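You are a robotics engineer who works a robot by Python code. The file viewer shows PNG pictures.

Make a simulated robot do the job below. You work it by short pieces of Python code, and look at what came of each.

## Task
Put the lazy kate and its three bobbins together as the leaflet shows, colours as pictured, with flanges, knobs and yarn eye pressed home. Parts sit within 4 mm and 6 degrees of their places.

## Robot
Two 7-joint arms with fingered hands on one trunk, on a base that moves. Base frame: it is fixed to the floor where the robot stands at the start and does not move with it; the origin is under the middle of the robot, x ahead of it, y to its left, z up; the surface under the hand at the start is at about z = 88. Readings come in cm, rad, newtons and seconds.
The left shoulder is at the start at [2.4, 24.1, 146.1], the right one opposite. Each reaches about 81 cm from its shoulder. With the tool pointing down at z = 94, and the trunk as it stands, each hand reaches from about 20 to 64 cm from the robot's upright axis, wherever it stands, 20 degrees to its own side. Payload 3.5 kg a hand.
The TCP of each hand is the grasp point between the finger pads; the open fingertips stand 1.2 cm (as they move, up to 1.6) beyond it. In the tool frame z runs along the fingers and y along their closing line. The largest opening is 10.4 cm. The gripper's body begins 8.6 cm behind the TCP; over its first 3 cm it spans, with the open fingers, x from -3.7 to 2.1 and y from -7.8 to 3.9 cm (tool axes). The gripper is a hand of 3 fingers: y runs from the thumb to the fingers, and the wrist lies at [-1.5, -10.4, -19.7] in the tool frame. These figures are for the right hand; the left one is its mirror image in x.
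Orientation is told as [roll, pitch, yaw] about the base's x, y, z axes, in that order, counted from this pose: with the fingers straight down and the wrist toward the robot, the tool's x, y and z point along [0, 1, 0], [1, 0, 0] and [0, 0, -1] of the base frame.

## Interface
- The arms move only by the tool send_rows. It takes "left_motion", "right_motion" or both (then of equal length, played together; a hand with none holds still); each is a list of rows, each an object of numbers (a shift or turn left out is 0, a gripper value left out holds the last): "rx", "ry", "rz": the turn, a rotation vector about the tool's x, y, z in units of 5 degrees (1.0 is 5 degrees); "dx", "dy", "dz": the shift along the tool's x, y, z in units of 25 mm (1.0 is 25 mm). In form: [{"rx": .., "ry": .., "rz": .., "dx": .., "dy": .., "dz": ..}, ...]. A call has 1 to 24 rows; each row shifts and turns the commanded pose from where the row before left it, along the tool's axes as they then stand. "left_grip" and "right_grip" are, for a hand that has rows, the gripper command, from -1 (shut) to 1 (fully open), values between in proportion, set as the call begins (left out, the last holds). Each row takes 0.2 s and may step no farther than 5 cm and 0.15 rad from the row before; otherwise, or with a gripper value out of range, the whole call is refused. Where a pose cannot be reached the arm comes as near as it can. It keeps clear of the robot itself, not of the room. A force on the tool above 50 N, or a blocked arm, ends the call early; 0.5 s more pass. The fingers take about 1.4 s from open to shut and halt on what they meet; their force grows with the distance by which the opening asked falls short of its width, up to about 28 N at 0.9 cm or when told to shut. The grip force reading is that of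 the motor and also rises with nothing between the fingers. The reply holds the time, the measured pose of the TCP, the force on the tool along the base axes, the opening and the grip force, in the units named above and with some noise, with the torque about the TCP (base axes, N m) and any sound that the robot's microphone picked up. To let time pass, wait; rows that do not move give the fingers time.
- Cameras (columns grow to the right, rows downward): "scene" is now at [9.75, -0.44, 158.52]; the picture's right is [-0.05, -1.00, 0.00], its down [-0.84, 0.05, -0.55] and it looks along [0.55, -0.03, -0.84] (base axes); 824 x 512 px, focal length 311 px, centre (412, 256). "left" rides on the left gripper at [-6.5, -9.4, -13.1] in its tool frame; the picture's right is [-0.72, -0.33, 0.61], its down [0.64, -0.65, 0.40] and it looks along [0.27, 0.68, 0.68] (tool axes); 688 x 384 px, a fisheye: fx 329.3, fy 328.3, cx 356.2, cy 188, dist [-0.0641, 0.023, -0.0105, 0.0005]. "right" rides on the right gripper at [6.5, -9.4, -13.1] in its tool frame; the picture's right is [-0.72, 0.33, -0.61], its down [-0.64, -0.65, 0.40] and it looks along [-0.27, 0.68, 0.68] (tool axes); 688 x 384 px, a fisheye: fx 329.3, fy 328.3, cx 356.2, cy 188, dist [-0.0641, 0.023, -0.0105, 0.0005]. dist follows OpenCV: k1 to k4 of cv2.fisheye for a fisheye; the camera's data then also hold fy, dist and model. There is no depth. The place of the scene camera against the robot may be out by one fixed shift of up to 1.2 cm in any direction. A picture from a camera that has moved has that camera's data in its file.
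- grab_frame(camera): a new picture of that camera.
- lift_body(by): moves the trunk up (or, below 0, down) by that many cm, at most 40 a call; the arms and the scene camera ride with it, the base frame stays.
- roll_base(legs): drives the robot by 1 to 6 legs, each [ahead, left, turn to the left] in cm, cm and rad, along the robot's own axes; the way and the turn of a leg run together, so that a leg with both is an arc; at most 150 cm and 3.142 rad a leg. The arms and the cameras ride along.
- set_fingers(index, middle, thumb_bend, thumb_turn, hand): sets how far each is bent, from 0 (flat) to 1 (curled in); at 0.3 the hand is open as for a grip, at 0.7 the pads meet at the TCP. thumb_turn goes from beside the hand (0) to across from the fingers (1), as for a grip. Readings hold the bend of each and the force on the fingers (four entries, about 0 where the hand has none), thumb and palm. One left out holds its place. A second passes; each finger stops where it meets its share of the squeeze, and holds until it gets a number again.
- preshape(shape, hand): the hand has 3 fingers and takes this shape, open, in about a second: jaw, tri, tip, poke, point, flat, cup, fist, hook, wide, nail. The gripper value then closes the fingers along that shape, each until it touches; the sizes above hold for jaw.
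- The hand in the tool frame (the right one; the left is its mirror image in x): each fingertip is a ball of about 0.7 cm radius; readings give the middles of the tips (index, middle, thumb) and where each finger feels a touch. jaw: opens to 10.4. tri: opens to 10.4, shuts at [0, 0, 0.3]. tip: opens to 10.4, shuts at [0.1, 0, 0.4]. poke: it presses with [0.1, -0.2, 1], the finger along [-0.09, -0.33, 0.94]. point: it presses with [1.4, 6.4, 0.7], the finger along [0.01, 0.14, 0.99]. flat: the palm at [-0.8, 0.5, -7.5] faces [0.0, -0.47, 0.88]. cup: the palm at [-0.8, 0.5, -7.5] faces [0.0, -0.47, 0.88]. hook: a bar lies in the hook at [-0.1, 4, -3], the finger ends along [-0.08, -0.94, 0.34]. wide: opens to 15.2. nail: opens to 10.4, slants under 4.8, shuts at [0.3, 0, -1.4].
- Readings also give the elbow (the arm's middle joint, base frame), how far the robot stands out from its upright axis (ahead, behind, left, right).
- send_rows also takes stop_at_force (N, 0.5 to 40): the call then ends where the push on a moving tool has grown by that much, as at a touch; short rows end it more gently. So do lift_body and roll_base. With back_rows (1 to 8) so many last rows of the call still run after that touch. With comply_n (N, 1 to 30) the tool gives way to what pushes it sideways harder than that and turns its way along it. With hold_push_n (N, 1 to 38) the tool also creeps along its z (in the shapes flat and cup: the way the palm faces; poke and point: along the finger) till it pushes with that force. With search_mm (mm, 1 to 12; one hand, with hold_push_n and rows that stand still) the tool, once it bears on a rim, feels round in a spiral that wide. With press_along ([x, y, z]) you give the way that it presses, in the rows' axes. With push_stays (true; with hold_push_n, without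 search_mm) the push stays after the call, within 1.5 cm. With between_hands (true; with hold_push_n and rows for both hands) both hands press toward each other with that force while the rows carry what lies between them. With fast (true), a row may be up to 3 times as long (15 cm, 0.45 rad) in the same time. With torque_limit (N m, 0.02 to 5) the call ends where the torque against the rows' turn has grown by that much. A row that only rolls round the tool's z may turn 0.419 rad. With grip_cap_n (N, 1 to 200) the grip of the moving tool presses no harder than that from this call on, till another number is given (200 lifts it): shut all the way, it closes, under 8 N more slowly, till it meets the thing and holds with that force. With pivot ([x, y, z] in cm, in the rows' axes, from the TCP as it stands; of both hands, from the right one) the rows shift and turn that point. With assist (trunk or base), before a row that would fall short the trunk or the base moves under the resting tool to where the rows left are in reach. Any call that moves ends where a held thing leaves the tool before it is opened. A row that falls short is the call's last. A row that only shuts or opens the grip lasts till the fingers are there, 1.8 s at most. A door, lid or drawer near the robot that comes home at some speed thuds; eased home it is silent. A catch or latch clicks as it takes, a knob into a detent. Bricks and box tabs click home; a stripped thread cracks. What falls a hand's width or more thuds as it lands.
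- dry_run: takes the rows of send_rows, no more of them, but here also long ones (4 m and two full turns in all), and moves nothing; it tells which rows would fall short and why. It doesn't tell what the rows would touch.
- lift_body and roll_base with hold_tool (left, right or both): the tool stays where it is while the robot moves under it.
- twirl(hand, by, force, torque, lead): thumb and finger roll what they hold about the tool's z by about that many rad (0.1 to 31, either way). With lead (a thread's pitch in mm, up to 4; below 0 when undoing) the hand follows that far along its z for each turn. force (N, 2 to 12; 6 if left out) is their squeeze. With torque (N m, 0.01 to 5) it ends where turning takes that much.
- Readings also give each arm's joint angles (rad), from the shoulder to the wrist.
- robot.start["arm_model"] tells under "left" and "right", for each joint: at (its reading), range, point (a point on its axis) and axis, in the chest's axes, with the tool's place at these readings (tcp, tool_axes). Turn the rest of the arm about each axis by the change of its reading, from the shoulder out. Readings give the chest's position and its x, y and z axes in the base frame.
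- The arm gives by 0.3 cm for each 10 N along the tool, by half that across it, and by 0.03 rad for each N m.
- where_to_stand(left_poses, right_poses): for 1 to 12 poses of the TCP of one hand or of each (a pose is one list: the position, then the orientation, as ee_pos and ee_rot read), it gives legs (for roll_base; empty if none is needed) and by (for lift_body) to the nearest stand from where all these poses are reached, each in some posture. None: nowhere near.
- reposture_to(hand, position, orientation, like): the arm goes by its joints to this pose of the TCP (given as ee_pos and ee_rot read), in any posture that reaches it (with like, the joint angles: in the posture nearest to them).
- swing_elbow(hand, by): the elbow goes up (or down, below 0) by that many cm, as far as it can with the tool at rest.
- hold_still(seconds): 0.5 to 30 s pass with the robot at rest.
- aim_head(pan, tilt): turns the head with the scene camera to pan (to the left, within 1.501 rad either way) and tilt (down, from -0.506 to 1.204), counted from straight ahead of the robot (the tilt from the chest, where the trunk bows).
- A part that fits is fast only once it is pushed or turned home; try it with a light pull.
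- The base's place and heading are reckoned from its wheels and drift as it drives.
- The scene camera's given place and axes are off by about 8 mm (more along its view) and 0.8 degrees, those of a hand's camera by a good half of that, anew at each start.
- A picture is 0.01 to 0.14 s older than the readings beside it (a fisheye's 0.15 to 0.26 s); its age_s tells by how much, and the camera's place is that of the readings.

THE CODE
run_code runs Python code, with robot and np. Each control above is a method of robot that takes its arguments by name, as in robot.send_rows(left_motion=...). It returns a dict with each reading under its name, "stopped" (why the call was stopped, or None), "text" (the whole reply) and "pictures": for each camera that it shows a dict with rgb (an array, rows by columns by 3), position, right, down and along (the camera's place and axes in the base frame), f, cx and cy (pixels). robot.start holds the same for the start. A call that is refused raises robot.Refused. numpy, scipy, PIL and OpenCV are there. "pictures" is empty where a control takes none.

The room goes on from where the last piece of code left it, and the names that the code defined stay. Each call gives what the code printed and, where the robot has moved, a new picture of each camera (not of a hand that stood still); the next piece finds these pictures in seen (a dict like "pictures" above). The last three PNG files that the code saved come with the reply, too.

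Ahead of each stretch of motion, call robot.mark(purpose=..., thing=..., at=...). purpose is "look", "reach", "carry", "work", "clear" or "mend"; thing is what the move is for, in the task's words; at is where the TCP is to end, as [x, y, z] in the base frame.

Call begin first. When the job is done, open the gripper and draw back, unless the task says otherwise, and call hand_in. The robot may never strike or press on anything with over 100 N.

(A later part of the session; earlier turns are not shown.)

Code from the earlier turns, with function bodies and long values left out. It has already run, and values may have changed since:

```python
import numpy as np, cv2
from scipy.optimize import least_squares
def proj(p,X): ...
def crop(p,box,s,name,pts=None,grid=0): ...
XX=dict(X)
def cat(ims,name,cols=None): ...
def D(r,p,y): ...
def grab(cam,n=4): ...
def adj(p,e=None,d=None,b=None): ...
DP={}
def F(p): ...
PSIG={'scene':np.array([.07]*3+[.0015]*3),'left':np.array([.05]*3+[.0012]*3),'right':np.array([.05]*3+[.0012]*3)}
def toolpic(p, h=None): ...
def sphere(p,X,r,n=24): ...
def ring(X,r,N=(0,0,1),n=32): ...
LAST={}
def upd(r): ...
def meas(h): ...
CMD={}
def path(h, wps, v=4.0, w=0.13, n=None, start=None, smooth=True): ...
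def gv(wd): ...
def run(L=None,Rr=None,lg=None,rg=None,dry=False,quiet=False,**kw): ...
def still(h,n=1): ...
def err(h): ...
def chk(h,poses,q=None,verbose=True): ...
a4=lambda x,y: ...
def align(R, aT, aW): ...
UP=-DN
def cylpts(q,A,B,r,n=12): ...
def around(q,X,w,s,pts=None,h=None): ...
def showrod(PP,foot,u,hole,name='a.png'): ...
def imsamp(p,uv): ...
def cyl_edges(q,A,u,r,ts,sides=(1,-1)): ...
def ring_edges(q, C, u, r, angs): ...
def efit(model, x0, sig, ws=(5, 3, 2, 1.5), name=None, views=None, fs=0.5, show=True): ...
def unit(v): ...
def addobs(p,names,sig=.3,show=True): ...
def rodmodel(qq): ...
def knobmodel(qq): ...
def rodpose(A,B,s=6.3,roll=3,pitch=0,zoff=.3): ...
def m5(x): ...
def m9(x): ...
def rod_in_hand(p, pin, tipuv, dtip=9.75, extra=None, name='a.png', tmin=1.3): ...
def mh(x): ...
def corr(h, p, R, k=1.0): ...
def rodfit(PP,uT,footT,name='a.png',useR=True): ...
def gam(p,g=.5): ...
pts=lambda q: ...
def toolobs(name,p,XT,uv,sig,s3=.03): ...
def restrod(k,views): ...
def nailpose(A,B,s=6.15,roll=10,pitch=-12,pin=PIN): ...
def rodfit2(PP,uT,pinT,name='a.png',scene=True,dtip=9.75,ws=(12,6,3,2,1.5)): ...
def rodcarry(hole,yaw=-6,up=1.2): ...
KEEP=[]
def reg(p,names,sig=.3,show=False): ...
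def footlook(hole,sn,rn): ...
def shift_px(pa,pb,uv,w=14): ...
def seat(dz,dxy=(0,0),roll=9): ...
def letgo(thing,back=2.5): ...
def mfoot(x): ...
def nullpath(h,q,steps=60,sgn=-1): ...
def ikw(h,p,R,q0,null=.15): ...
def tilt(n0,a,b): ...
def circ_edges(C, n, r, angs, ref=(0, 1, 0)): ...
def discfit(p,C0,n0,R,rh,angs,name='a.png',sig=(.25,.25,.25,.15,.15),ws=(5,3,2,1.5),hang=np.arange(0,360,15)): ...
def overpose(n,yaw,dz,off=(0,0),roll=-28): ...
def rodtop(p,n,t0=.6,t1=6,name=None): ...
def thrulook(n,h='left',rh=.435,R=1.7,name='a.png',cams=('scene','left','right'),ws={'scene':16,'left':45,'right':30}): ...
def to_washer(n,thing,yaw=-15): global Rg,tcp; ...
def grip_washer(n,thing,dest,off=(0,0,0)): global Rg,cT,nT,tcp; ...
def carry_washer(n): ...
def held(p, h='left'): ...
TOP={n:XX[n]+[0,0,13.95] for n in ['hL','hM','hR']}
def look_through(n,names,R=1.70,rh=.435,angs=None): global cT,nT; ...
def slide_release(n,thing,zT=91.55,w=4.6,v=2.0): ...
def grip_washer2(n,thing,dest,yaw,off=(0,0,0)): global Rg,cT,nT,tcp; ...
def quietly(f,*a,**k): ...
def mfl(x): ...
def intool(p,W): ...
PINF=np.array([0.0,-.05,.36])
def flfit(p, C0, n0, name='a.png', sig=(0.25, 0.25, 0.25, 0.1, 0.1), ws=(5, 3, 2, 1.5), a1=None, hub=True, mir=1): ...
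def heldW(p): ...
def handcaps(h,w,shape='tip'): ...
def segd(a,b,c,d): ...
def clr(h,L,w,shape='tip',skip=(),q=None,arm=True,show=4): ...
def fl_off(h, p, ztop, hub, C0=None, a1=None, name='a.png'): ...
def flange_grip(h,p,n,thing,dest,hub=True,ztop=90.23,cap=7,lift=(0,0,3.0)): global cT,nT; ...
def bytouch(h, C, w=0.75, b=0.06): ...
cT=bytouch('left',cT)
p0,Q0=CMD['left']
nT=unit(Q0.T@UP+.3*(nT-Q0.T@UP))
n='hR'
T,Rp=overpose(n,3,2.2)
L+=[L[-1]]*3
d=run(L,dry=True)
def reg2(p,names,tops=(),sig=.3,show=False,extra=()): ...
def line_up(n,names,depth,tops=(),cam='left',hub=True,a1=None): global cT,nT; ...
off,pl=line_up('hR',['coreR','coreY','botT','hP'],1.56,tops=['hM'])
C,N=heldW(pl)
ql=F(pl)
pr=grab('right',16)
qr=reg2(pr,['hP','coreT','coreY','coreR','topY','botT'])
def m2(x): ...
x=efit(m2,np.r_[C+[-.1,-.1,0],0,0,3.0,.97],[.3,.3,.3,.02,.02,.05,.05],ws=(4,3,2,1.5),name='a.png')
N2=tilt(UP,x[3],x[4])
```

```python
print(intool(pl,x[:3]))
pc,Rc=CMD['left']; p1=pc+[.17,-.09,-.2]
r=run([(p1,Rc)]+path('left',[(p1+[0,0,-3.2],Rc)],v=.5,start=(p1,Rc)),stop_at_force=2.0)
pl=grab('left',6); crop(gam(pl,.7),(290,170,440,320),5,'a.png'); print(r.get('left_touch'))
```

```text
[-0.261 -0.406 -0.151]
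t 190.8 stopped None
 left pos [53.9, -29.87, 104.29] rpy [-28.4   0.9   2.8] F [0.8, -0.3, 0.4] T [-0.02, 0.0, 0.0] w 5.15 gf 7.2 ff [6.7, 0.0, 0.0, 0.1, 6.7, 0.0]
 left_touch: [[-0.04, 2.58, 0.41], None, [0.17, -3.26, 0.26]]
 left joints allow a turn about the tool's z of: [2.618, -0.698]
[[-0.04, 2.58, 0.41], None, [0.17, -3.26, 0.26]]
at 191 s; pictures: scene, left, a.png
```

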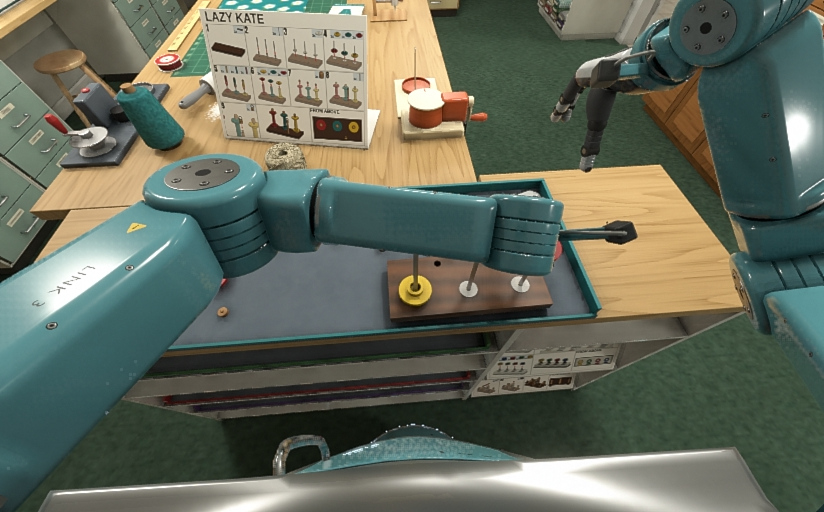

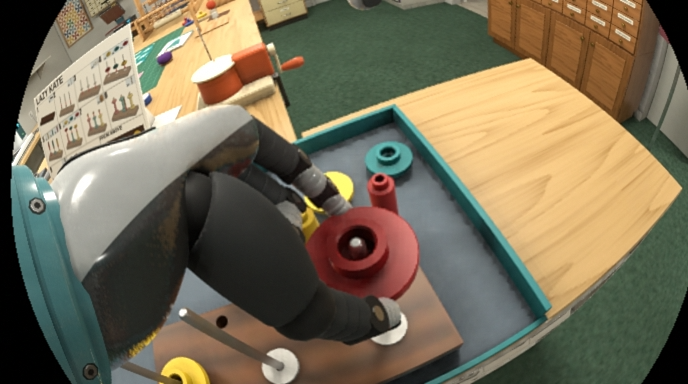

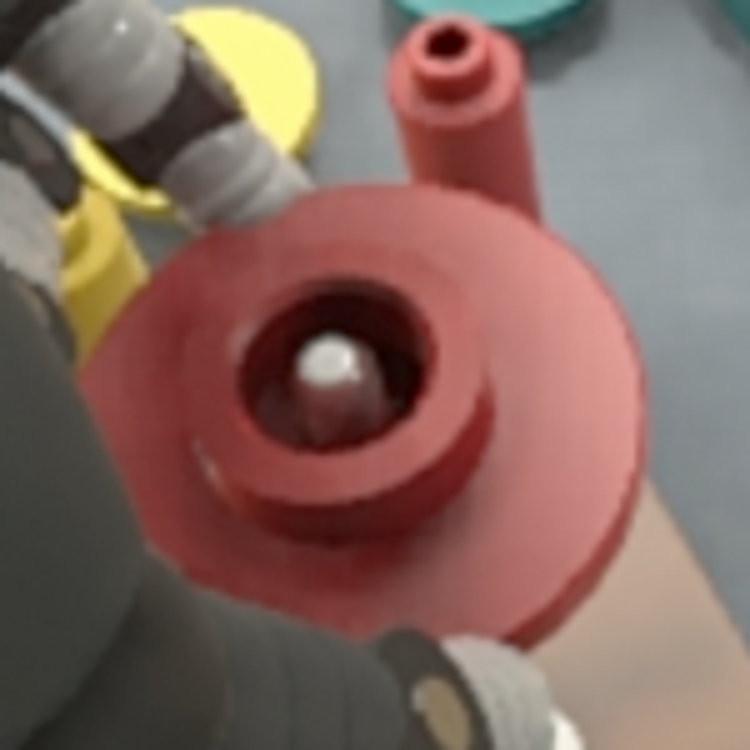

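```python
def flange_set(h,thing,zc=93.55,w=7.2,dxy=(0,0)):
    kw=lambda L:dict(L=L) if h=='left' else dict(Rr=L); g=lambda v:dict(lg=v) if h=='left' else dict(rg=v)
    pc,Rc=CMD[h]; p2=pc.copy(); p2[2]=zc+.55; p2[:2]+=dxy
    robot.mark(purpose='carry',thing=thing,at=[p2[0],p2[1],zc])
    r=run(**kw(path(h,[(p2,Rc)],v=2.0)),quiet=True); print(r['stopped'],r[h+'_wrist_force'])
    if r['stopped']: return
    r=run(**kw(path(h,[(p2-[0,0,1.0],Rc)],v=.25)),stop_at_force=2.0)
    pm,Rm=meas(h); z=(pm+Rm@cT)[2]; print(pm+Rm@cT)
    if abs(z-93.55)<.35:
        robot.mark(purpose='clear',thing=thing,at=list(pm+[0,0,3]))
        r=run(**kw(still(h,1)),**g(gv(w)),quiet=True); print(r.get(h+'_touch'),r[h+'_gripper_width'])
cT=np.array([-.2,-.3,-.05])
pc,Rc=CMD['left']; clr('left',[(np.r_[pc[:2],z],Rc) for z in (102,99,96,93.5)],7.2,skip=('rodhR',))
flange_set('left','red bottom flange',dxy=(0,-.08))
```

```text
left 4 [((0.1, 'palm', 3), 'rodhM'), ((2.6, 'idx', 3), 'coreY'), ((4.8, 'idx2', 3), 'coreR'), ((6.2, 'forearm', 3), 'rodhL')]
None [-0.6, -0.1, -0.4]
t 194.4 stopped stopped in row 5 (left hand): the force on the tool changed by as much as was asked; the commanded pose now lies on the row's line, as far along as the tool got
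 left pos [53.79, -29.97, 93.42] rpy [-28.4   0.9   2.8] F [-0.5, -0.4, 1.3] T [0.0, -0.06, -0.04] w 5.15 gf 7.2 ff [6.8, 0.0, 0.1, 0.0, 6.7, 0.1]
 left_touch: [[0.06, 2.58, 0.48], None, [0.06, -3.14, 0.2]]
 left joints allow a turn about the tool's z of: [2.269, -0.524]
 stopped in row 5 (left hand): the force on the tool changed by as much as was asked; the commanded pose now lies on the row's line, as far along as the tool got
[ 53.595 -30.14   93.536]
None 7.16
at 196 s; pictures: scene, left
```

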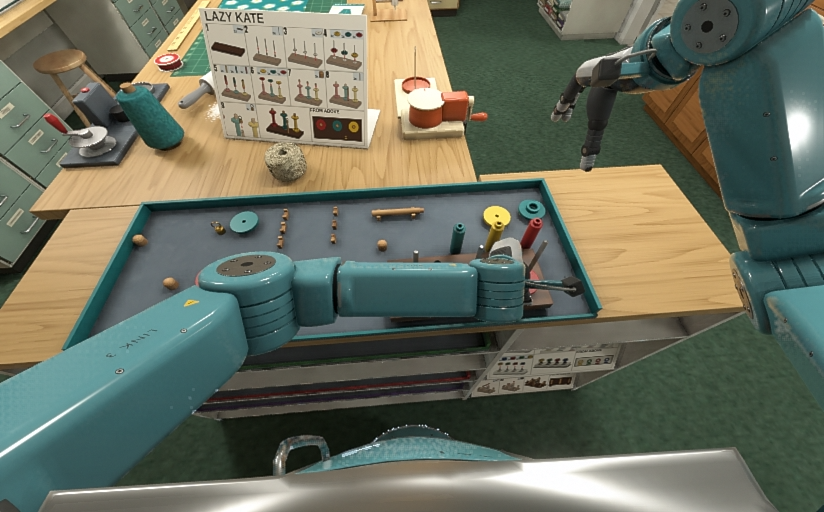

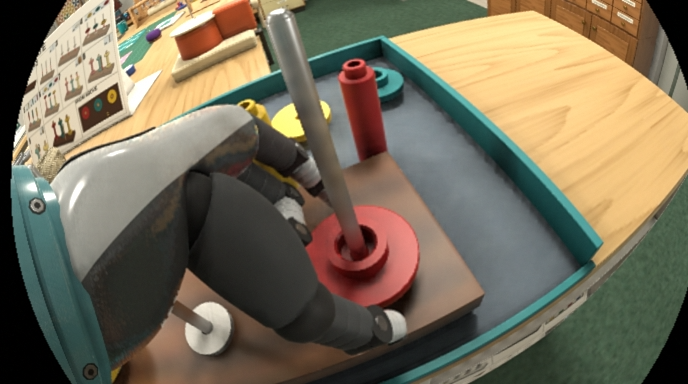

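```python
print({h:[np.round(j['range'],2).tolist() for j in robot.start['arm_model'][h]['joints']] if 'joints' in robot.start['arm_model'][h] else list(robot.start['arm_model'][h].keys()) for h in('left','right')})
QL=np.array(LAST['left_joint angles']); QR=np.array(LAST['right_joint angles'])
for h,core,n,yaws in(('left','coreY','hL',(-50,-30,-10,10)),('left','coreT','hM',(-50,-30,-10)),('right','coreT','hM',(0,20,40)),('right','coreR','hR',(-10,10,30)),('right','coreY','hL',(10,30,50))):
    for yaw in yaws:
        R=D(0,0,yaw); a=np.r_[XX[core][:2],96.3]; b=np.r_[XX[n][:2],113.8]
        L=path(h,[(a+[0,0,10],R),(a,R),(a+[0,0,17.5],R),(b,R),(b-[0,0,12.6],R)],v=4,smooth=False)
        o,s=quietly(chk,h,L); ls=s.splitlines(); print(h,core,yaw,np.round(o,2)); print('   ',ls[-5]); print('   ',ls[-1])
```

```text
{'left': ['at', 'range', 'point', 'axis', 'slides', 'tcp', 'tool_axes'], 'right': ['at', 'range', 'point', 'axis', 'slides', 'tcp', 'tool_axes']}
left coreY -50 [0.  0.2]
    [ 52.8 -11.1 113.8] [  0.   0. -50.] err 0.00 mg 0.46 [ 1.65  0.42 -1.44  2.05  1.21 -1.2   0.78] elbow [ 45.  26. 130.]
    [ 52.1 -10.1 101.2] [  0.   0. -50.] err 0.00 mg 0.45 [ 1.26  0.46 -1.47  2.06  0.83 -1.16  0.72] elbow [ 43.  26. 119.]
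left coreY -30 [0.   0.16]
    [ 52.7 -11.  113.8] [  0.   0. -30.] err 0.00 mg 0.42 [ 1.79  0.35 -1.57  2.1   1.11 -1.32  1.27] elbow [ 45.  24. 134.]
    [ 52.1 -10.1 101.2] [  0.   0. -30.] err 0.00 mg 0.41 [ 1.36  0.38 -1.6   2.1   0.68 -1.34  1.23] elbow [ 44.  24. 121.]
left coreY -10 [0.   0.06]
    [ 52.4 -10.6 113.8] [  0.   0. -10.] err 0.00 mg 0.42 [ 1.94  0.24 -1.69  2.09  1.15 -1.44  1.7 ] elbow [ 45.  20. 138.]
    [ 52.1 -10.1 101.2] [  0.   0. -10.] err 0.00 mg 0.43 [ 1.5   0.25 -1.74  2.08  0.7  -1.52  1.69] elbow [ 46.  21. 125.]
left coreY 10 [7.66 0.  ]
    [ 52.4 -10.6 113.8] [ 0.  0. 10.] err 0.00 mg 0.47 [ 2.06  0.1  -1.78  2.    1.31 -1.53  2.05] elbow [ 44.  16. 141.]
    [ 52.1 -10.1 101.2] [ 0.  0. 10.] err 0.00 mg 0.36 [ 1.62  0.1  -1.85  1.99  0.87 -1.65  2.1 ] elbow [ 47.  16. 128.]
left coreT -50 [0.   0.26]
    [ 53.8 -20.  113.8] [  0.   0. -50.] err 0.00 mg 0.53 [ 1.67  0.13 -1.47  1.79  1.17 -1.2   0.82] elbow [ 47.  17. 131.]
    [ 52.9 -20.1 101.2] [  0.   0. -50.] err 0.00 mg 0.53 [ 1.31  0.13 -1.52  1.78  0.81 -1.17  0.8 ] elbow [ 45.  17. 120.]
left coreT -30 [0.   0.26]
    [ 53.6 -20.  113.8] [  0.   0. -30.] err 0.00 mg 0.45 [ 1.79  0.05 -1.57  1.81  1.1  -1.32  1.28] elbow [ 47.  15. 134.]
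    [ 52.9 -20.1 101.2] [  0.   0. -30.] err 0.00 mg 0.45 [ 1.39  0.05 -1.62  1.8   0.7  -1.35  1.27] elbow [ 46.  14. 122.]
left coreT -10 [0.   0.26]
    [ 53.6 -20.  113.8] [  0.   0. -10.] err 0.00 mg 0.34 [ 1.91 -0.07 -1.67  1.75  1.17 -1.45  1.67] elbow [ 46.  11. 137.]
    [ 52.9 -20.1 101.2] [  0.   0. -10.] err 0.00 mg 0.33 [ 1.48 -0.07 -1.71  1.74  0.75 -1.52  1.67] elbow [ 46.  11. 124.]
right coreT 0 [0.   0.12]
    [ 54.  -19.9 113.8] [0. 0. 0.] err 0.00 mg 0.18 [ 1.93  0.69 -1.7   2.34  1.13 -1.53  1.72] elbow [ 43. -49. 136.]
    [ 52.9 -20.1 101.2] [0. 0. 0.] err 0.00 mg 0.17 [ 1.43  0.69 -1.7   2.34  0.63 -1.6   1.73] elbow [ 44. -49. 124.]
right coreT 20 [0.   0.11]
    [ 54.  -19.9 113.8] [ 0.  0. 20.] err 0.00 mg 0.17 [ 1.74  0.83 -1.51  2.35  1.1  -1.4   1.26] elbow [ 42. -53. 132.]
    [ 52.9 -20.1 101.2] [ 0.  0. 20.] err 0.00 mg 0.16 [ 1.26  0.83 -1.51  2.35  0.63 -1.37  1.26] elbow [ 40. -53. 121.]
right coreT 40 [0.   0.17]
    [ 53.8 -20.  113.8] [ 0.  0. 40.] err 0.00 mg 0.21 [ 1.58  0.91 -1.34  2.3   1.23 -1.25  0.77] elbow [ 40. -55. 129.]
    [ 52.9 -20.1 101.2] [ 0.  0. 40.] err 0.00 mg 0.22 [ 1.15  0.91 -1.35  2.3   0.8  -1.14  0.77] elbow [ 38. -55. 120.]
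right coreR -10 [0.   0.05]
    [ 54.8 -30.4 113.8] [  0.   0. -10.] err 0.00 mg 0.10 [ 1.83  1.03 -1.61  2.41  1.09 -1.59  1.58] elbow [ 37. -57. 133.]
    [ 53.7 -30.  101.2] [  0.   0. -10.] err 0.00 mg 0.10 [ 1.29  1.02 -1.55  2.41  0.6  -1.56  1.63] elbow [ 37. -57. 123.]
right coreR 10 [0.   0.06]
    [ 54.8 -30.4 113.8] [ 0.  0. 10.] err 0.00 mg 0.12 [ 1.6   1.16 -1.35  2.4   1.12 -1.41  1.12] elbow [ 34. -59. 129.]
    [ 53.7 -30.  101.2] [ 0.  0. 10.] err 0.00 mg 0.11 [ 1.12  1.14 -1.35  2.4   0.64 -1.28  1.2 ] elbow [ 33. -59. 122.]
right coreR 30 [0.   0.14]
    [ 54.4 -30.3 113.8] [ 0.  0. 30.] err 0.00 mg 0.18 [ 1.42  1.23 -1.16  2.34  1.29 -1.24  0.64] elbow [ 32. -60. 128.]
    [ 53.7 -30.  101.2] [ 0.  0. 30.] err 0.00 mg 0.19 [ 1.01  1.22 -1.21  2.33  0.86 -1.02  0.71] elbow [ 31. -60. 123.]
right coreY 10 [0.   0.29]
    [ 52.7 -11.1 113.8] [ 0.  0. 10.] err 0.00 mg 0.29 [ 1.94  0.41 -1.7   2.22  1.14 -1.48  1.72] elbow [ 46. -42. 137.]
    [ 52.1 -10.1 101.2] [ 0.  0. 10.] err 0.00 mg 0.33 [ 1.5   0.37 -1.75  2.18  0.69 -1.56  1.74] elbow [ 48. -41. 125.]
right coreY 30 [0.   0.26]
    [ 52.6 -10.9 113.8] [ 0.  0. 30.] err 0.00 mg 0.28 [ 1.77  0.54 -1.55  2.24  1.1  -1.36  1.28] elbow [ 46. -45. 133.]
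    [ 52.1 -10.1 101.2] [ 0.  0. 30.] err 0.00 mg 0.31 [ 1.35  0.51 -1.59  2.2   0.66 -1.37  1.26] elbow [ 46. -45. 121.]
right coreY 50 [0.   0.31]
    [ 52.5 -10.8 113.8] [ 0.  0. 50.] err 0.00 mg 0.33 [ 1.62  0.61 -1.4   2.19  1.21 -1.24  0.79] elbow [ 45. -47. 129.]
    [ 52.1 -10.1 101.2] [ 0.  0. 50.] err 0.00 mg 0.36 [ 1.24  0.59 -1.45  2.16  0.81 -1.17  0.76] elbow [ 44. -47. 119.]
at 196 s; pictures: none, as the robot has not moved
```

```python
def pad(A,n): return A+[A[-1]]*(n-len(A))
ps=grab('scene',8); qs=reg2(ps,['coreT','coreY','coreR','topY','botT','topT'],show=True)
p0,Q0=CMD['left']; pr0,Qr0=CMD['right']; print(pr0,meas('right')[0])
LL=path('left',[(p0+[0,.1,6],Q0),(np.r_[p0[0],p0[1]+.6,105.5],Q0),(np.r_[p0[0]+.3,p0[1]+4.5,109],Q0),([55.5,-14,110],D(-18,0,-14)),([57,-6,109.5],D(-10,0,-25))],v=4.2)
clr('left',LL,7.2)
for yaw in(0,10,20):
    Rg=D(28,0,yaw); pre=np.r_[XX['botT'][:2],92.8]-Rg@PINF*[1,1,0]
    LR=path('right',[([70.5,-37.0,106],D(16,0,yaw*.6)),(pre+[-.4,0,4],Rg),(pre,Rg)],v=3.0)
    n=max(len(LL),len(LR))+3
    d,s=quietly(run,pad(LL,n),pad(LR,n)+[],dry=True); print(yaw,s[:90]); clr('right',LR+[(pre-[0,0,2.7],Rg)],7.2)
    o,s=quietly(chk,'right',LR+[(pre-[0,0,2.7],Rg)]); print(s.splitlines()[-1],o)
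```

```text
scene coreT [-0.02 -0.01] 0.37 0.014 48
scene coreY [-0.02  0.  ] 0.38 0.012 48
scene coreR [ 0.   -0.03] 0.37 0.017 48
scene topY [-0.01 -0.03] 0.39 0.031 48
scene botT [ 0.01 -0.02] 0.94 0.024 48
scene topT [-0.05 -0.03] 0.39 0.012 48
reg scene 6 [-0.   -0.01  0.01] [ 0.01 -0.01  0.02] px [0.03 0.07 0.04 0.07 0.05 0.03]
[ 65.544 -33.803 115.02 ] [ 65.725 -33.764 114.838]
left 10 [((0.1, 'palm', 0), 'rodhM'), ((1.6, 'mid2', 0), 'rodhR'), ((2.9, 'idx', 0), 'coreY'), ((2.9, 'thb2', 7), 'rodhL')]
0 dry 13 every row is in reach
left fingertips at the last pose, as now bent (base frame): [
right 11 [((4.3, 'thb2', 6), 'coreR'), ((10.4, 'thb2', 6), 'coreY'), ((10.6, 'cam', 10), 'rodhR'), ((17.5, 'thb2', 5), 'coreT')]
[ 74.  -37.5  90.1] [28.  0.  0.] err 0.00 mg 1.07 [ 0.78  0.73 -0.77  1.1   1.36 -0.7   0.17] elbow [ 36. -51. 113.] (np.float64(4.6380421578044165e-14), np.float64(0.4704196538592975))
10 dry 13 every row is in reach
left fingertips at the last pose, as now bent (base frame): [
right 11 [((4.7, 'thb2', 6), 'coreR'), ((11.0, 'thb2', 6), 'coreY'), ((11.2, 'thb2', 0), 'rodhR'), ((17.7, 'thb2', 0), 'rodhM')]
[ 74.  -37.5  90.1] [28.  0. 10.] err 0.00 mg 0.87 [ 0.81  0.62 -0.59  0.91  1.45 -0.89 -0.22] elbow [ 38. -49. 112.] (np.float64(5.0850219152131356e-14), np.float64(0.47547894043319716))
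20 dry 13 every row is in reach
left fingertips at the last pose, as now bent (base frame): [
right 11 [((5.2, 'thb2', 6), 'coreR'), ((11.2, 'thb2', 0), 'rodhR'), ((11.6, 'thb2', 5), 'coreY'), ((17.8, 'thb2', 0), 'rodhM')]
[ 74.1 -37.4  90.1] [28.  0. 20.] err 0.00 mg 0.58 [ 0.93  0.51 -0.5   0.61  1.47 -1.07 -0.57] elbow [ 41. -46. 114.] (np.float64(3.5698388038163275e-14), np.float64(0.4803784874855972))
at 196 s; pictures: scene
```

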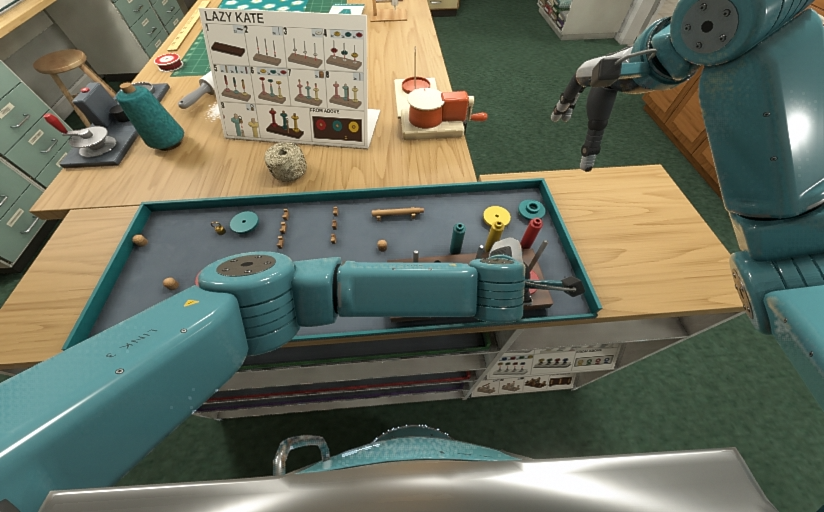

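```python
yaw=5; Rg=D(28,0,yaw); pre=np.r_[XX['botT'][:2],92.9]-Rg@PINF*[1,1,0]
LR=path('right',[([70.5,-37.0,106],D(16,0,4)),(pre+[-.4,0,4],Rg),(pre,Rg)],v=2.7)
n=max(len(LL),len(LR))+3
robot.mark(purpose='reach',thing='teal bottom flange',at=[pre[0],pre[1],90.15])
r=robot.preshape(shape='tip',hand='right'); upd(r)
r=run(pad(LL,n),pad(LR,n),rg=gv(7.3)); print(err('right'),r['right_joint angles'],r['right_fingertips'],r['left_joint angles'])
P20=grab('right',8); q=F(P20)
around(gam(q,.8),XX['botT'],70,6,np.vstack([proj(q,ring(XX['botT'],.95)),proj(q,ring(XX['botT']-[0,0,.94],3.0,n=48))])).save('a.png')
```

```text
t 199.6 stopped None
 left pos [56.87, -5.91, 109.64] rpy [ -9.7  -0.3 -25. ] F [0.0, 0.3, 0.4] T [0.02, -0.02, -0.03] w 7.14 gf 0.1 ff [0.0, 0.0, 0.0, 0.1, 0.1, 0.0]
 right pos [74.05, -37.61, 92.89] rpy [28.  -0.2  5. ] F [-0.5, -0.6, 0.5] T [-0.02, 0.02, 0.02] w 7.12 gf 0.1 ff [0.1, 0.0, 0.1, 0.1, 0.0, 0.0]
 left_mean force: [-0.15, -0.06, 0.24]
 right_mean force: [-0.11, -0.35, -0.4]
 left joints allow a turn about the tool's z of: [3.491, -2.269]
 right joints allow a turn about the tool's z of: [1.745, -0.524]
(array([ 0.029, -0.099, -0.071]), array([ 0.11, -0.17, -0.09])) [0.675, 0.497, -0.18, 1.098, 1.045, -1.079, -0.07] [[0.11, 4.4, 0.37], [-0.9, -0.37, -4.69], [0.01, -4.38, 0.29]] [1.543, 0.586, -1.482, 2.063, 1.026, -1.173, 1.138]
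at 200 s; pictures: scene, right, left, a.png
```

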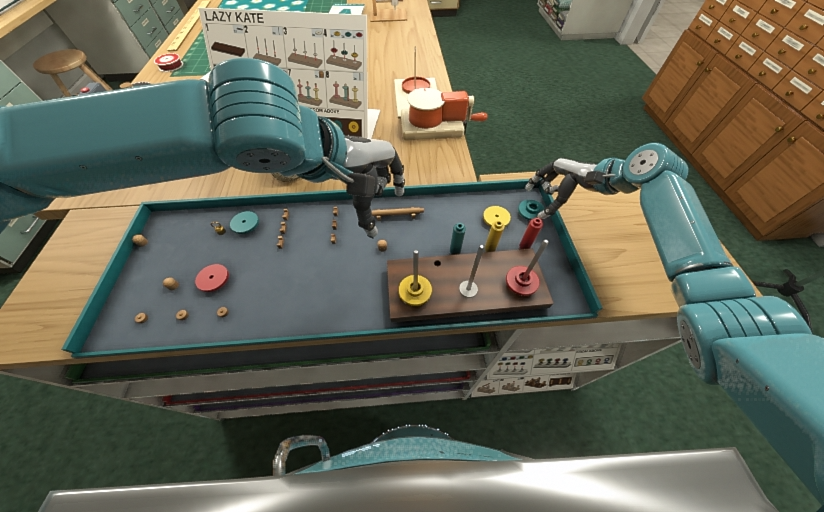

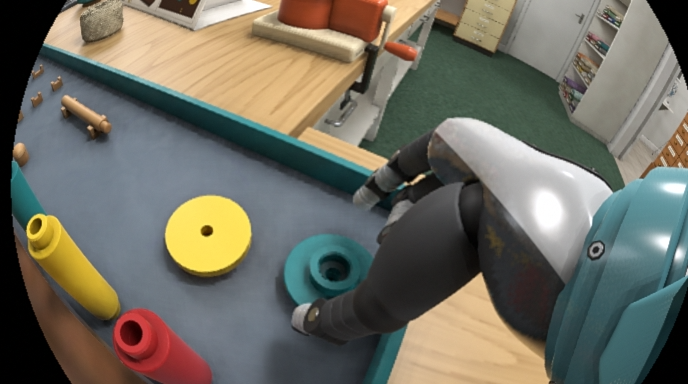

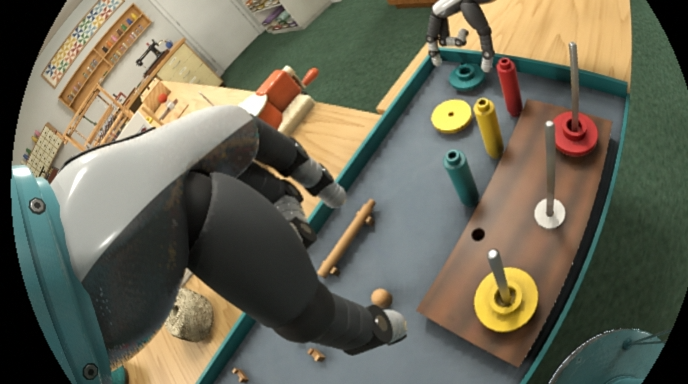

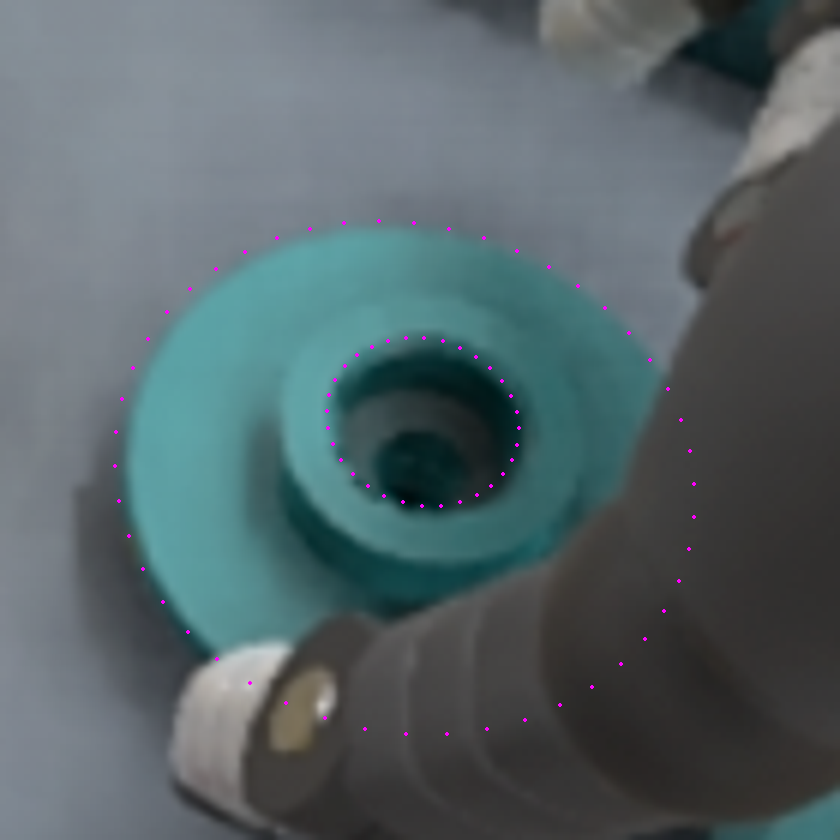

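```python
qt=toolpic(P20); tips=np.array(LAST['right_fingertips'])
a=around(gam(qt,.7),tips[0],25,12,sphere(qt,tips[0],.62)); b=around(gam(qt,.7),tips[2],25,12,sphere(qt,tips[2],.66))
pl=grab('left',8); ql=toolpic(pl); tl=np.array(LAST['left_fingertips'])
c=around(gam(ql,.7),tl[0],25,12,sphere(ql,tl[0],.62)); d=around(gam(ql,.7),tl[2],25,12,sphere(ql,tl[2],.66))
cat([a,b,c,d],'a.png',2)
ob=addobs(P20,['botT','topY','coreY','coreR'])
```

```text
right botT [-0.07 -0.1 ] 0.94 0.021 48
right topY [ 0.01 -0.17] 0.43 0.007 48
right coreY [ 0.08 -0.24] 0.44 0.006 48
right coreR [ 0.04 -0.17] 0.44 0.001 48
at 200 s; pictures: a.png
```

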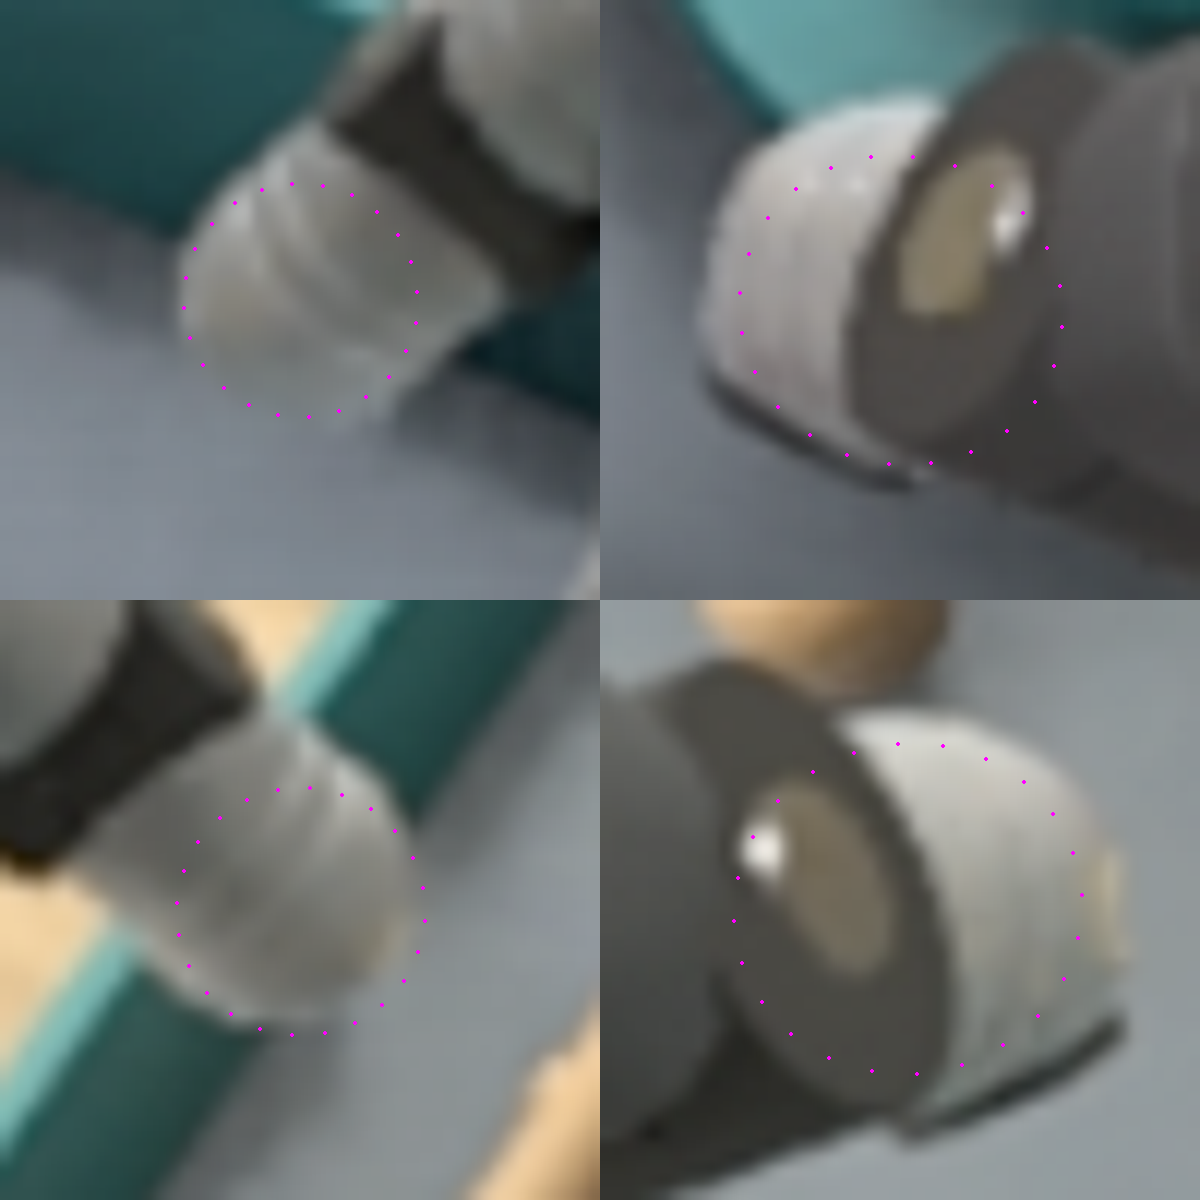

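```python
A1=np.r_[np.arange(-40,-14,5),np.arange(10,172,6)]
print(flange_grip('right',P20,'botT','teal bottom flange','hM'))
```

```text
fit [-1.27   0.129  2.785 -0.001 -0.019] sd [0.034 0.055 0.092 0.005 0.009] med px 0.22 n 68
z by size 89.77 offset [ 0.016  0.006 -2.778] world [ 74.011 -37.391  90.093]
None None
fit [ 0.088 -0.034  0.253  0.003 -0.015] sd [0.023 0.045 0.072 0.006 0.007] med px 0.25 n 71
z by size 89.92 offset [-0.122  0.003 -0.006] world [ 73.919 -37.477  90.137]
t 202.6 stopped None
 right pos [74.24, -37.6, 90.17] rpy [28.  -0.2  5. ] F [0.8, -0.5, 0.8] T [-0.01, 0.02, 0.0] w 5.38 gf 7.2 ff [6.8, 0.0, 0.1, 0.0, 6.7, 0.0]
 left_mean force: [0.09, 0.0, 0.14]
 right_mean force: [-0.06, 0.13, 0.01]
 right_touch: [[-0.14, 2.89, 0.39], None, [-0.04, -3.17, 0.18]]
 right joints allow a turn about the tool's z of: [1.571, -0.349]
[[0.08, 3.31, 0.41], [-0.91, -0.25, -5.47], [0.03, -3.73, 0.28]]
[[0.08, 3.31, 0.41], [-0.9, -0.14, -5.93], [0.03, -3.73, 0.28]] [[-0.12, 2.92, 0.38], None, [-0.06, -3.06, 0.21]]
fit [ 0.046 -0.065  0.026  0.012 -0.034] sd [0.028 0.057 0.08  0.008 0.009] med px 0.25 n 57
[ 0.046 -0.065  0.026] [-0.029 -0.012  1.   ] [ 0.005 -0.113 -0.043]
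True
at 204 s; pictures: scene, right, a.png
```

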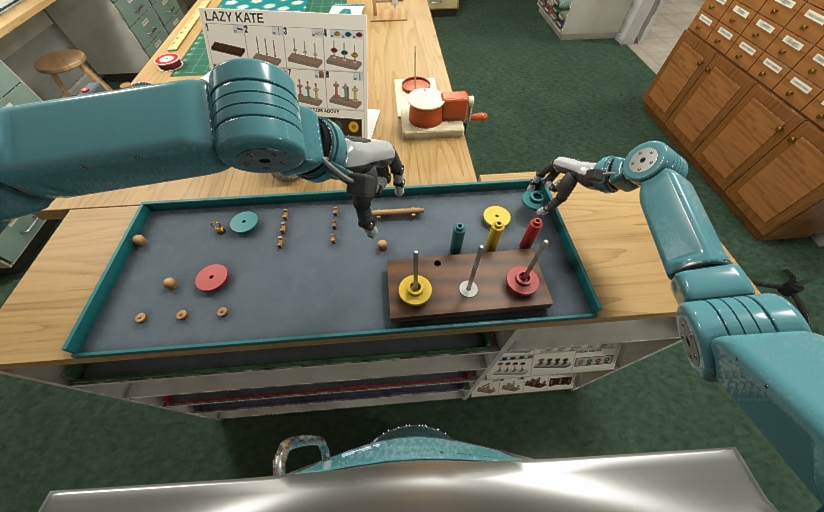

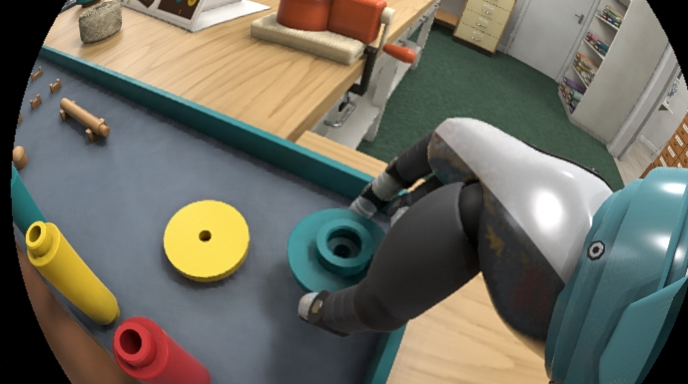

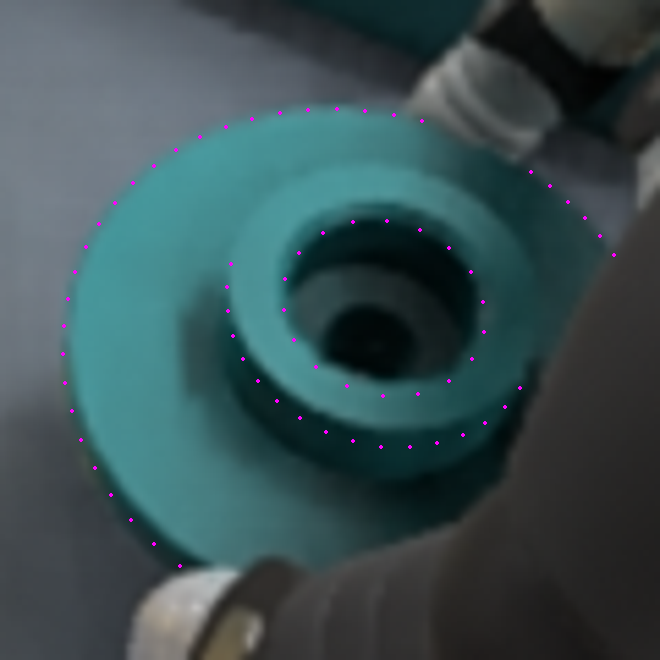

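```python
p0,Q0=CMD['right']; n0=Q0.T@UP
cT,nT=flfit(grab('right',10),np.array([.1,.05,.2]),n0,mir=-1,ws=(3,2,1.5),sig=(.2,.2,.2,.02,.02)); print(cT,Q0@nT)
cT=bytouch('right',cT,w=.9,b=0); nT=n0; print(cT)
n='hM'; T,Rp=overpose(n,0,2.2,roll=28)
L=path('right',[(p0+[0,0,6],Q0),([71,-34.5,105],D(28,0,5)),([61,-26,109],D(28,0,2)),(T+[1.6,-1.1,.9],Rp),(T,Rp)],v=3.9); L+=[L[-1]]*3
L3=path('right',[(np.r_[T[:2],93.5],Rp)],v=4,start=L[-1])
clr('right',L,5.3); clr('right',L+L3,5.3,skip=('rodhM',))
d=run(None,L+L3,dry=True)
if 'every row' in d['text']:
    r=run(None,L); print(err('right'),r['right_joint angles'],r['right_elbow'])
```

```text
fit [-0.031  0.201  0.278 -0.001 -0.007] sd [0.022 0.043 0.064 0.006 0.007] med px 0.25 n 73
[-0.031  0.201  0.278] [-0.007  0.     1.   ]
[ 0.156 -0.074 -0.105]
right 14 [((2.1, 'thb2', 9), 'rodhM'), ((5.2, 'thb2', 7), 'rodhR'), ((5.9, 'thb2', 0), 'coreR'), ((8.8, 'thb2', 5), 'coreY')]
right 19 [((0.5, 'palm', 18), 'rodhR'), ((4.3, 'idx', 18), 'coreT'), ((5.3, 'mid', 18), 'coreY'), ((5.9, 'thb2', 0), 'coreR')]
dry 19 every row is in reach
right fingertips at the last pose, as now bent (base frame): [[56.4, -20.1, 93.1], [52.9, -23.8, 98.2], [49.4, -20.1, 93.2]]
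t 207.0 stopped None
 right pos [53.06, -20.34, 107.56] rpy [27.8  0.1  0. ] F [-1.5, -0.1, 0.3] T [-0.01, 0.0, 0.0] w 5.38 gf 6.9 ff [6.3, 0.0, 0.0, 0.1, 6.3, 0.0]
 left_mean force: [0.23, 0.06, -0.07]
 right_mean force: [0.27, 0.16, -0.38]
 right_touch: [[-0.16, 2.86, 0.34], None, [-0.21, -3.07, 0.24]]
 right joints allow a turn about the tool's z of: [1.571, -4.189]
(array([ 0.032, -0.066, -0.176]), array([-0.18,  0.17, -0.03])) [0.396, 0.513, -0.339, 2.468, 0.611, -1.67, 1.035] [30.21, -47.1, 105.01]
at 207 s; pictures: scene, right, a.png
```

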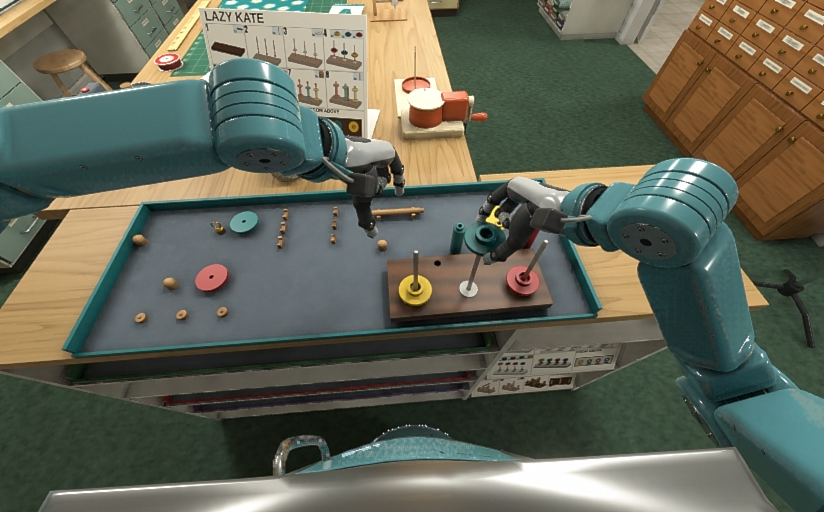

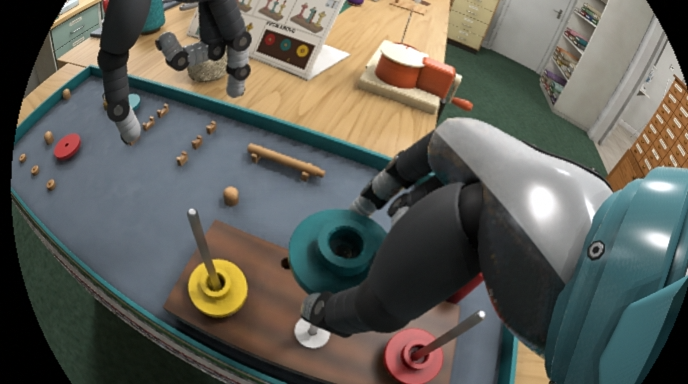

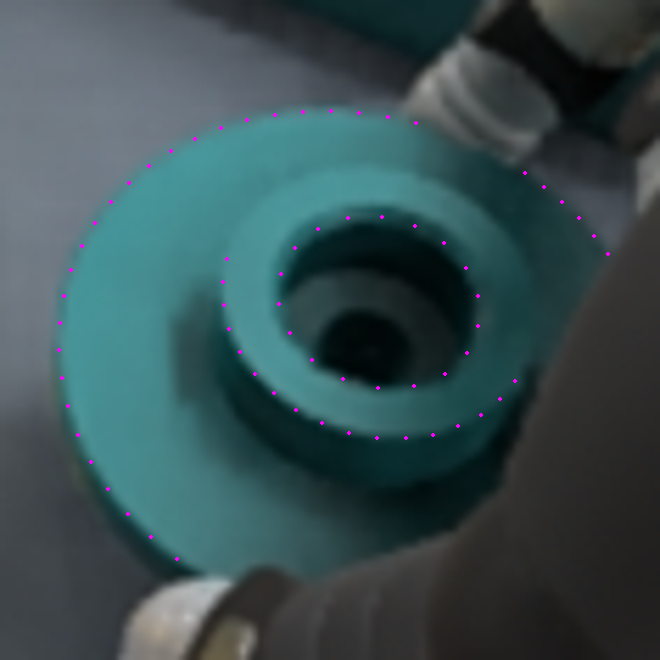

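```python
pl=grab('left',10); ql=reg2(pl,['hP','coreT','coreY','topY'],tops=['hL'],show=True)
ps=grab('scene',10); qs=reg2(ps,['hP','coreT','topT','topR'],tops=['hL','hR'],show=True)
pr=grab('right',10); qr=reg2(pr,['topR'],tops=['hL','hR'],show=True)
C,N=heldW(pr); print(C-1.56*N-TOP['hM'])
ims=[around(gam(q,.7),C,w,240/w,np.vstack([proj(q,ring(C,3.0,N,36)),proj(q,ring(C+.98*N,.95,N,18)),cylpts(q,TOP['hM'],XX['hM'],.35,14)])) for q,w in((ql,80),(qs,30),(qr,80))]
cat(ims,'a.png')
```

```text
left hP [-0.12 -0.14] 0.71 0.007 48
left coreT [ 0.02 -0.15] 0.41 0.013 48
left coreY [ 0.01 -0.21] 0.4 0.013 48
left topY [ 0.01 -0.19] 0.37 0.022 48
top hL [-0.18 -0.09  0.  ]
reg left 5 [-0.06  0.03  0.3 ] [-0.03  0.04  0.15] px [0.24 0.53 0.28 0.09 0.46]
scene hP [-0.01 -0.04] 0.67 0.016 48
scene coreT [-0.01 -0.01] 0.38 0.018 48
scene topT [-0.06 -0.04] 0.4 0.006 48
scene topR [-0.01 -0.01] 0.39 0.018 48
top hL [-0.08 -0.03  0.  ]
top hR [-0.06 -0.04  0.  ]
reg scene 6 [-0.02 -0.03  0.02] [ 0.   -0.01 -0.01] px [0.13 0.13 0.08 0.1  0.21 0.1 ]
right topR [ 0.22 -0.25] 0.38 0.015 48
top hL [-0.07 -0.07  0.  ]
top hR [-0.13  0.05  0.  ]
reg right 3 [ 0.04 -0.09 -0.04] [ 0.01 -0.07 -0.15] px [0.91 0.17 0.08]
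[ 0.071 -0.062  0.56 ]
at 207 s; pictures: a.png
```

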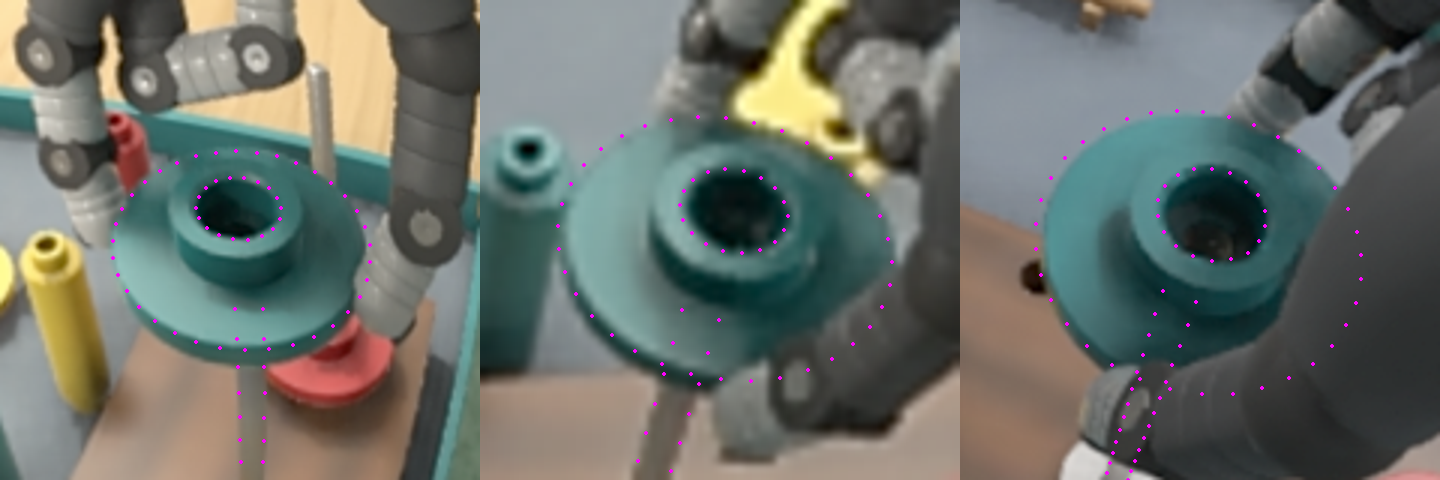

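```python
def m3(x):
    C=x[:3]; n=tilt(UP,x[3],x[4]); R=x[5]; T=TOP['hM']+[x[6],x[7],0]; u=unit(XX['hM']-T); hh=x[8]
    return [(ql,*circ_edges(C,n,R,np.r_[np.arange(110,250,8)])),(ql,*circ_edges(C,n,R,np.arange(-50,80,8))),(ql,*circ_edges(C-.72*n,n,R,np.arange(-40,60,8))),(ql,*circ_edges(C+hh*n,n,1.5,np.arange(-90,90,12))),(ql,*cyl_edges(ql,T,u,.35,np.linspace(2.5,7,10))),
            (qs,*circ_edges(C,n,R,np.r_[np.arange(-30,70,8)])),(qs,*circ_edges(C+hh*n,n,1.5,np.arange(-150,10,15))),(qs,*cyl_edges(qs,T,u,.35,np.linspace(3.5,9,10))),
            (qr,*circ_edges(C,n,R,np.r_[np.arange(-50,80,6)])),(qr,*circ_edges(C+hh*n,n,1.5,np.arange(-160,0,12)))]
x=efit(m3,np.r_[C,0,0,2.98,-.05,0,1.0],[.3,.3,.3,.02,.02,.05,.1,.1,.1],ws=(3,2,1.5),name='a.png')
N2=tilt(UP,x[3],x[4]); off=x[:3]-1.56*N2-TOP['hM']-[x[6],x[7],0]; print(off,N2,intool(pr,x[:3]))
```

```text
fit [ 53.024 -20.256 107.678   0.007   0.025   2.971  -0.028   0.009   0.94 ] sd [0.011 0.009 0.013 0.007 0.004 0.009 0.054 0.044 0.023] med px 0.24 n 172
[ 0.172 -0.216  0.557] [0.007 0.025 1.   ] [ 0.054  0.003 -0.155]
at 207 s; pictures: a.png
```

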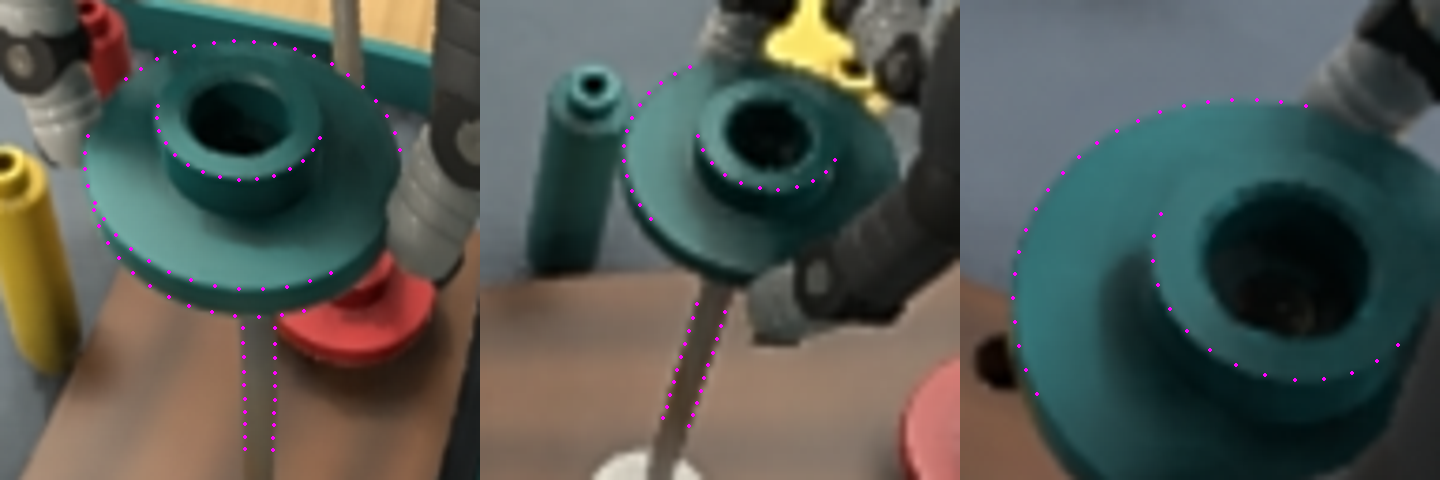

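```python
cT=np.array([.08,-.02,-.13])
pc,Rc=CMD['right']; p1=pc+[-.14,.16,-.2]
r=run(None,[(p1,Rc)]+path('right',[(p1+[0,0,-3.2],Rc)],v=.5,start=(p1,Rc)),stop_at_force=2.0)
pr=grab('right',6); crop(gam(pr,.7),(270,170,420,320),5,'a.png'); print(r.get('right_touch'))
```

```text
t 209.1 stopped None
 right pos [52.99, -19.99, 104.19] rpy [27.8  0.1  0. ] F [0.7, 0.3, 0.3] T [0.02, -0.01, 0.03] w 5.38 gf 6.7 ff [6.5, 0.0, 0.0, 0.0, 6.5, 0.0]
 right_touch: [[-0.12, 2.89, 0.28], None, [0.0, -3.16, 0.23]]
 right joints allow a turn about the tool's z of: [0.524, -4.189]
[[-0.12, 2.89, 0.28], None, [0.0, -3.16, 0.23]]
at 209 s; pictures: scene, right, a.png
```

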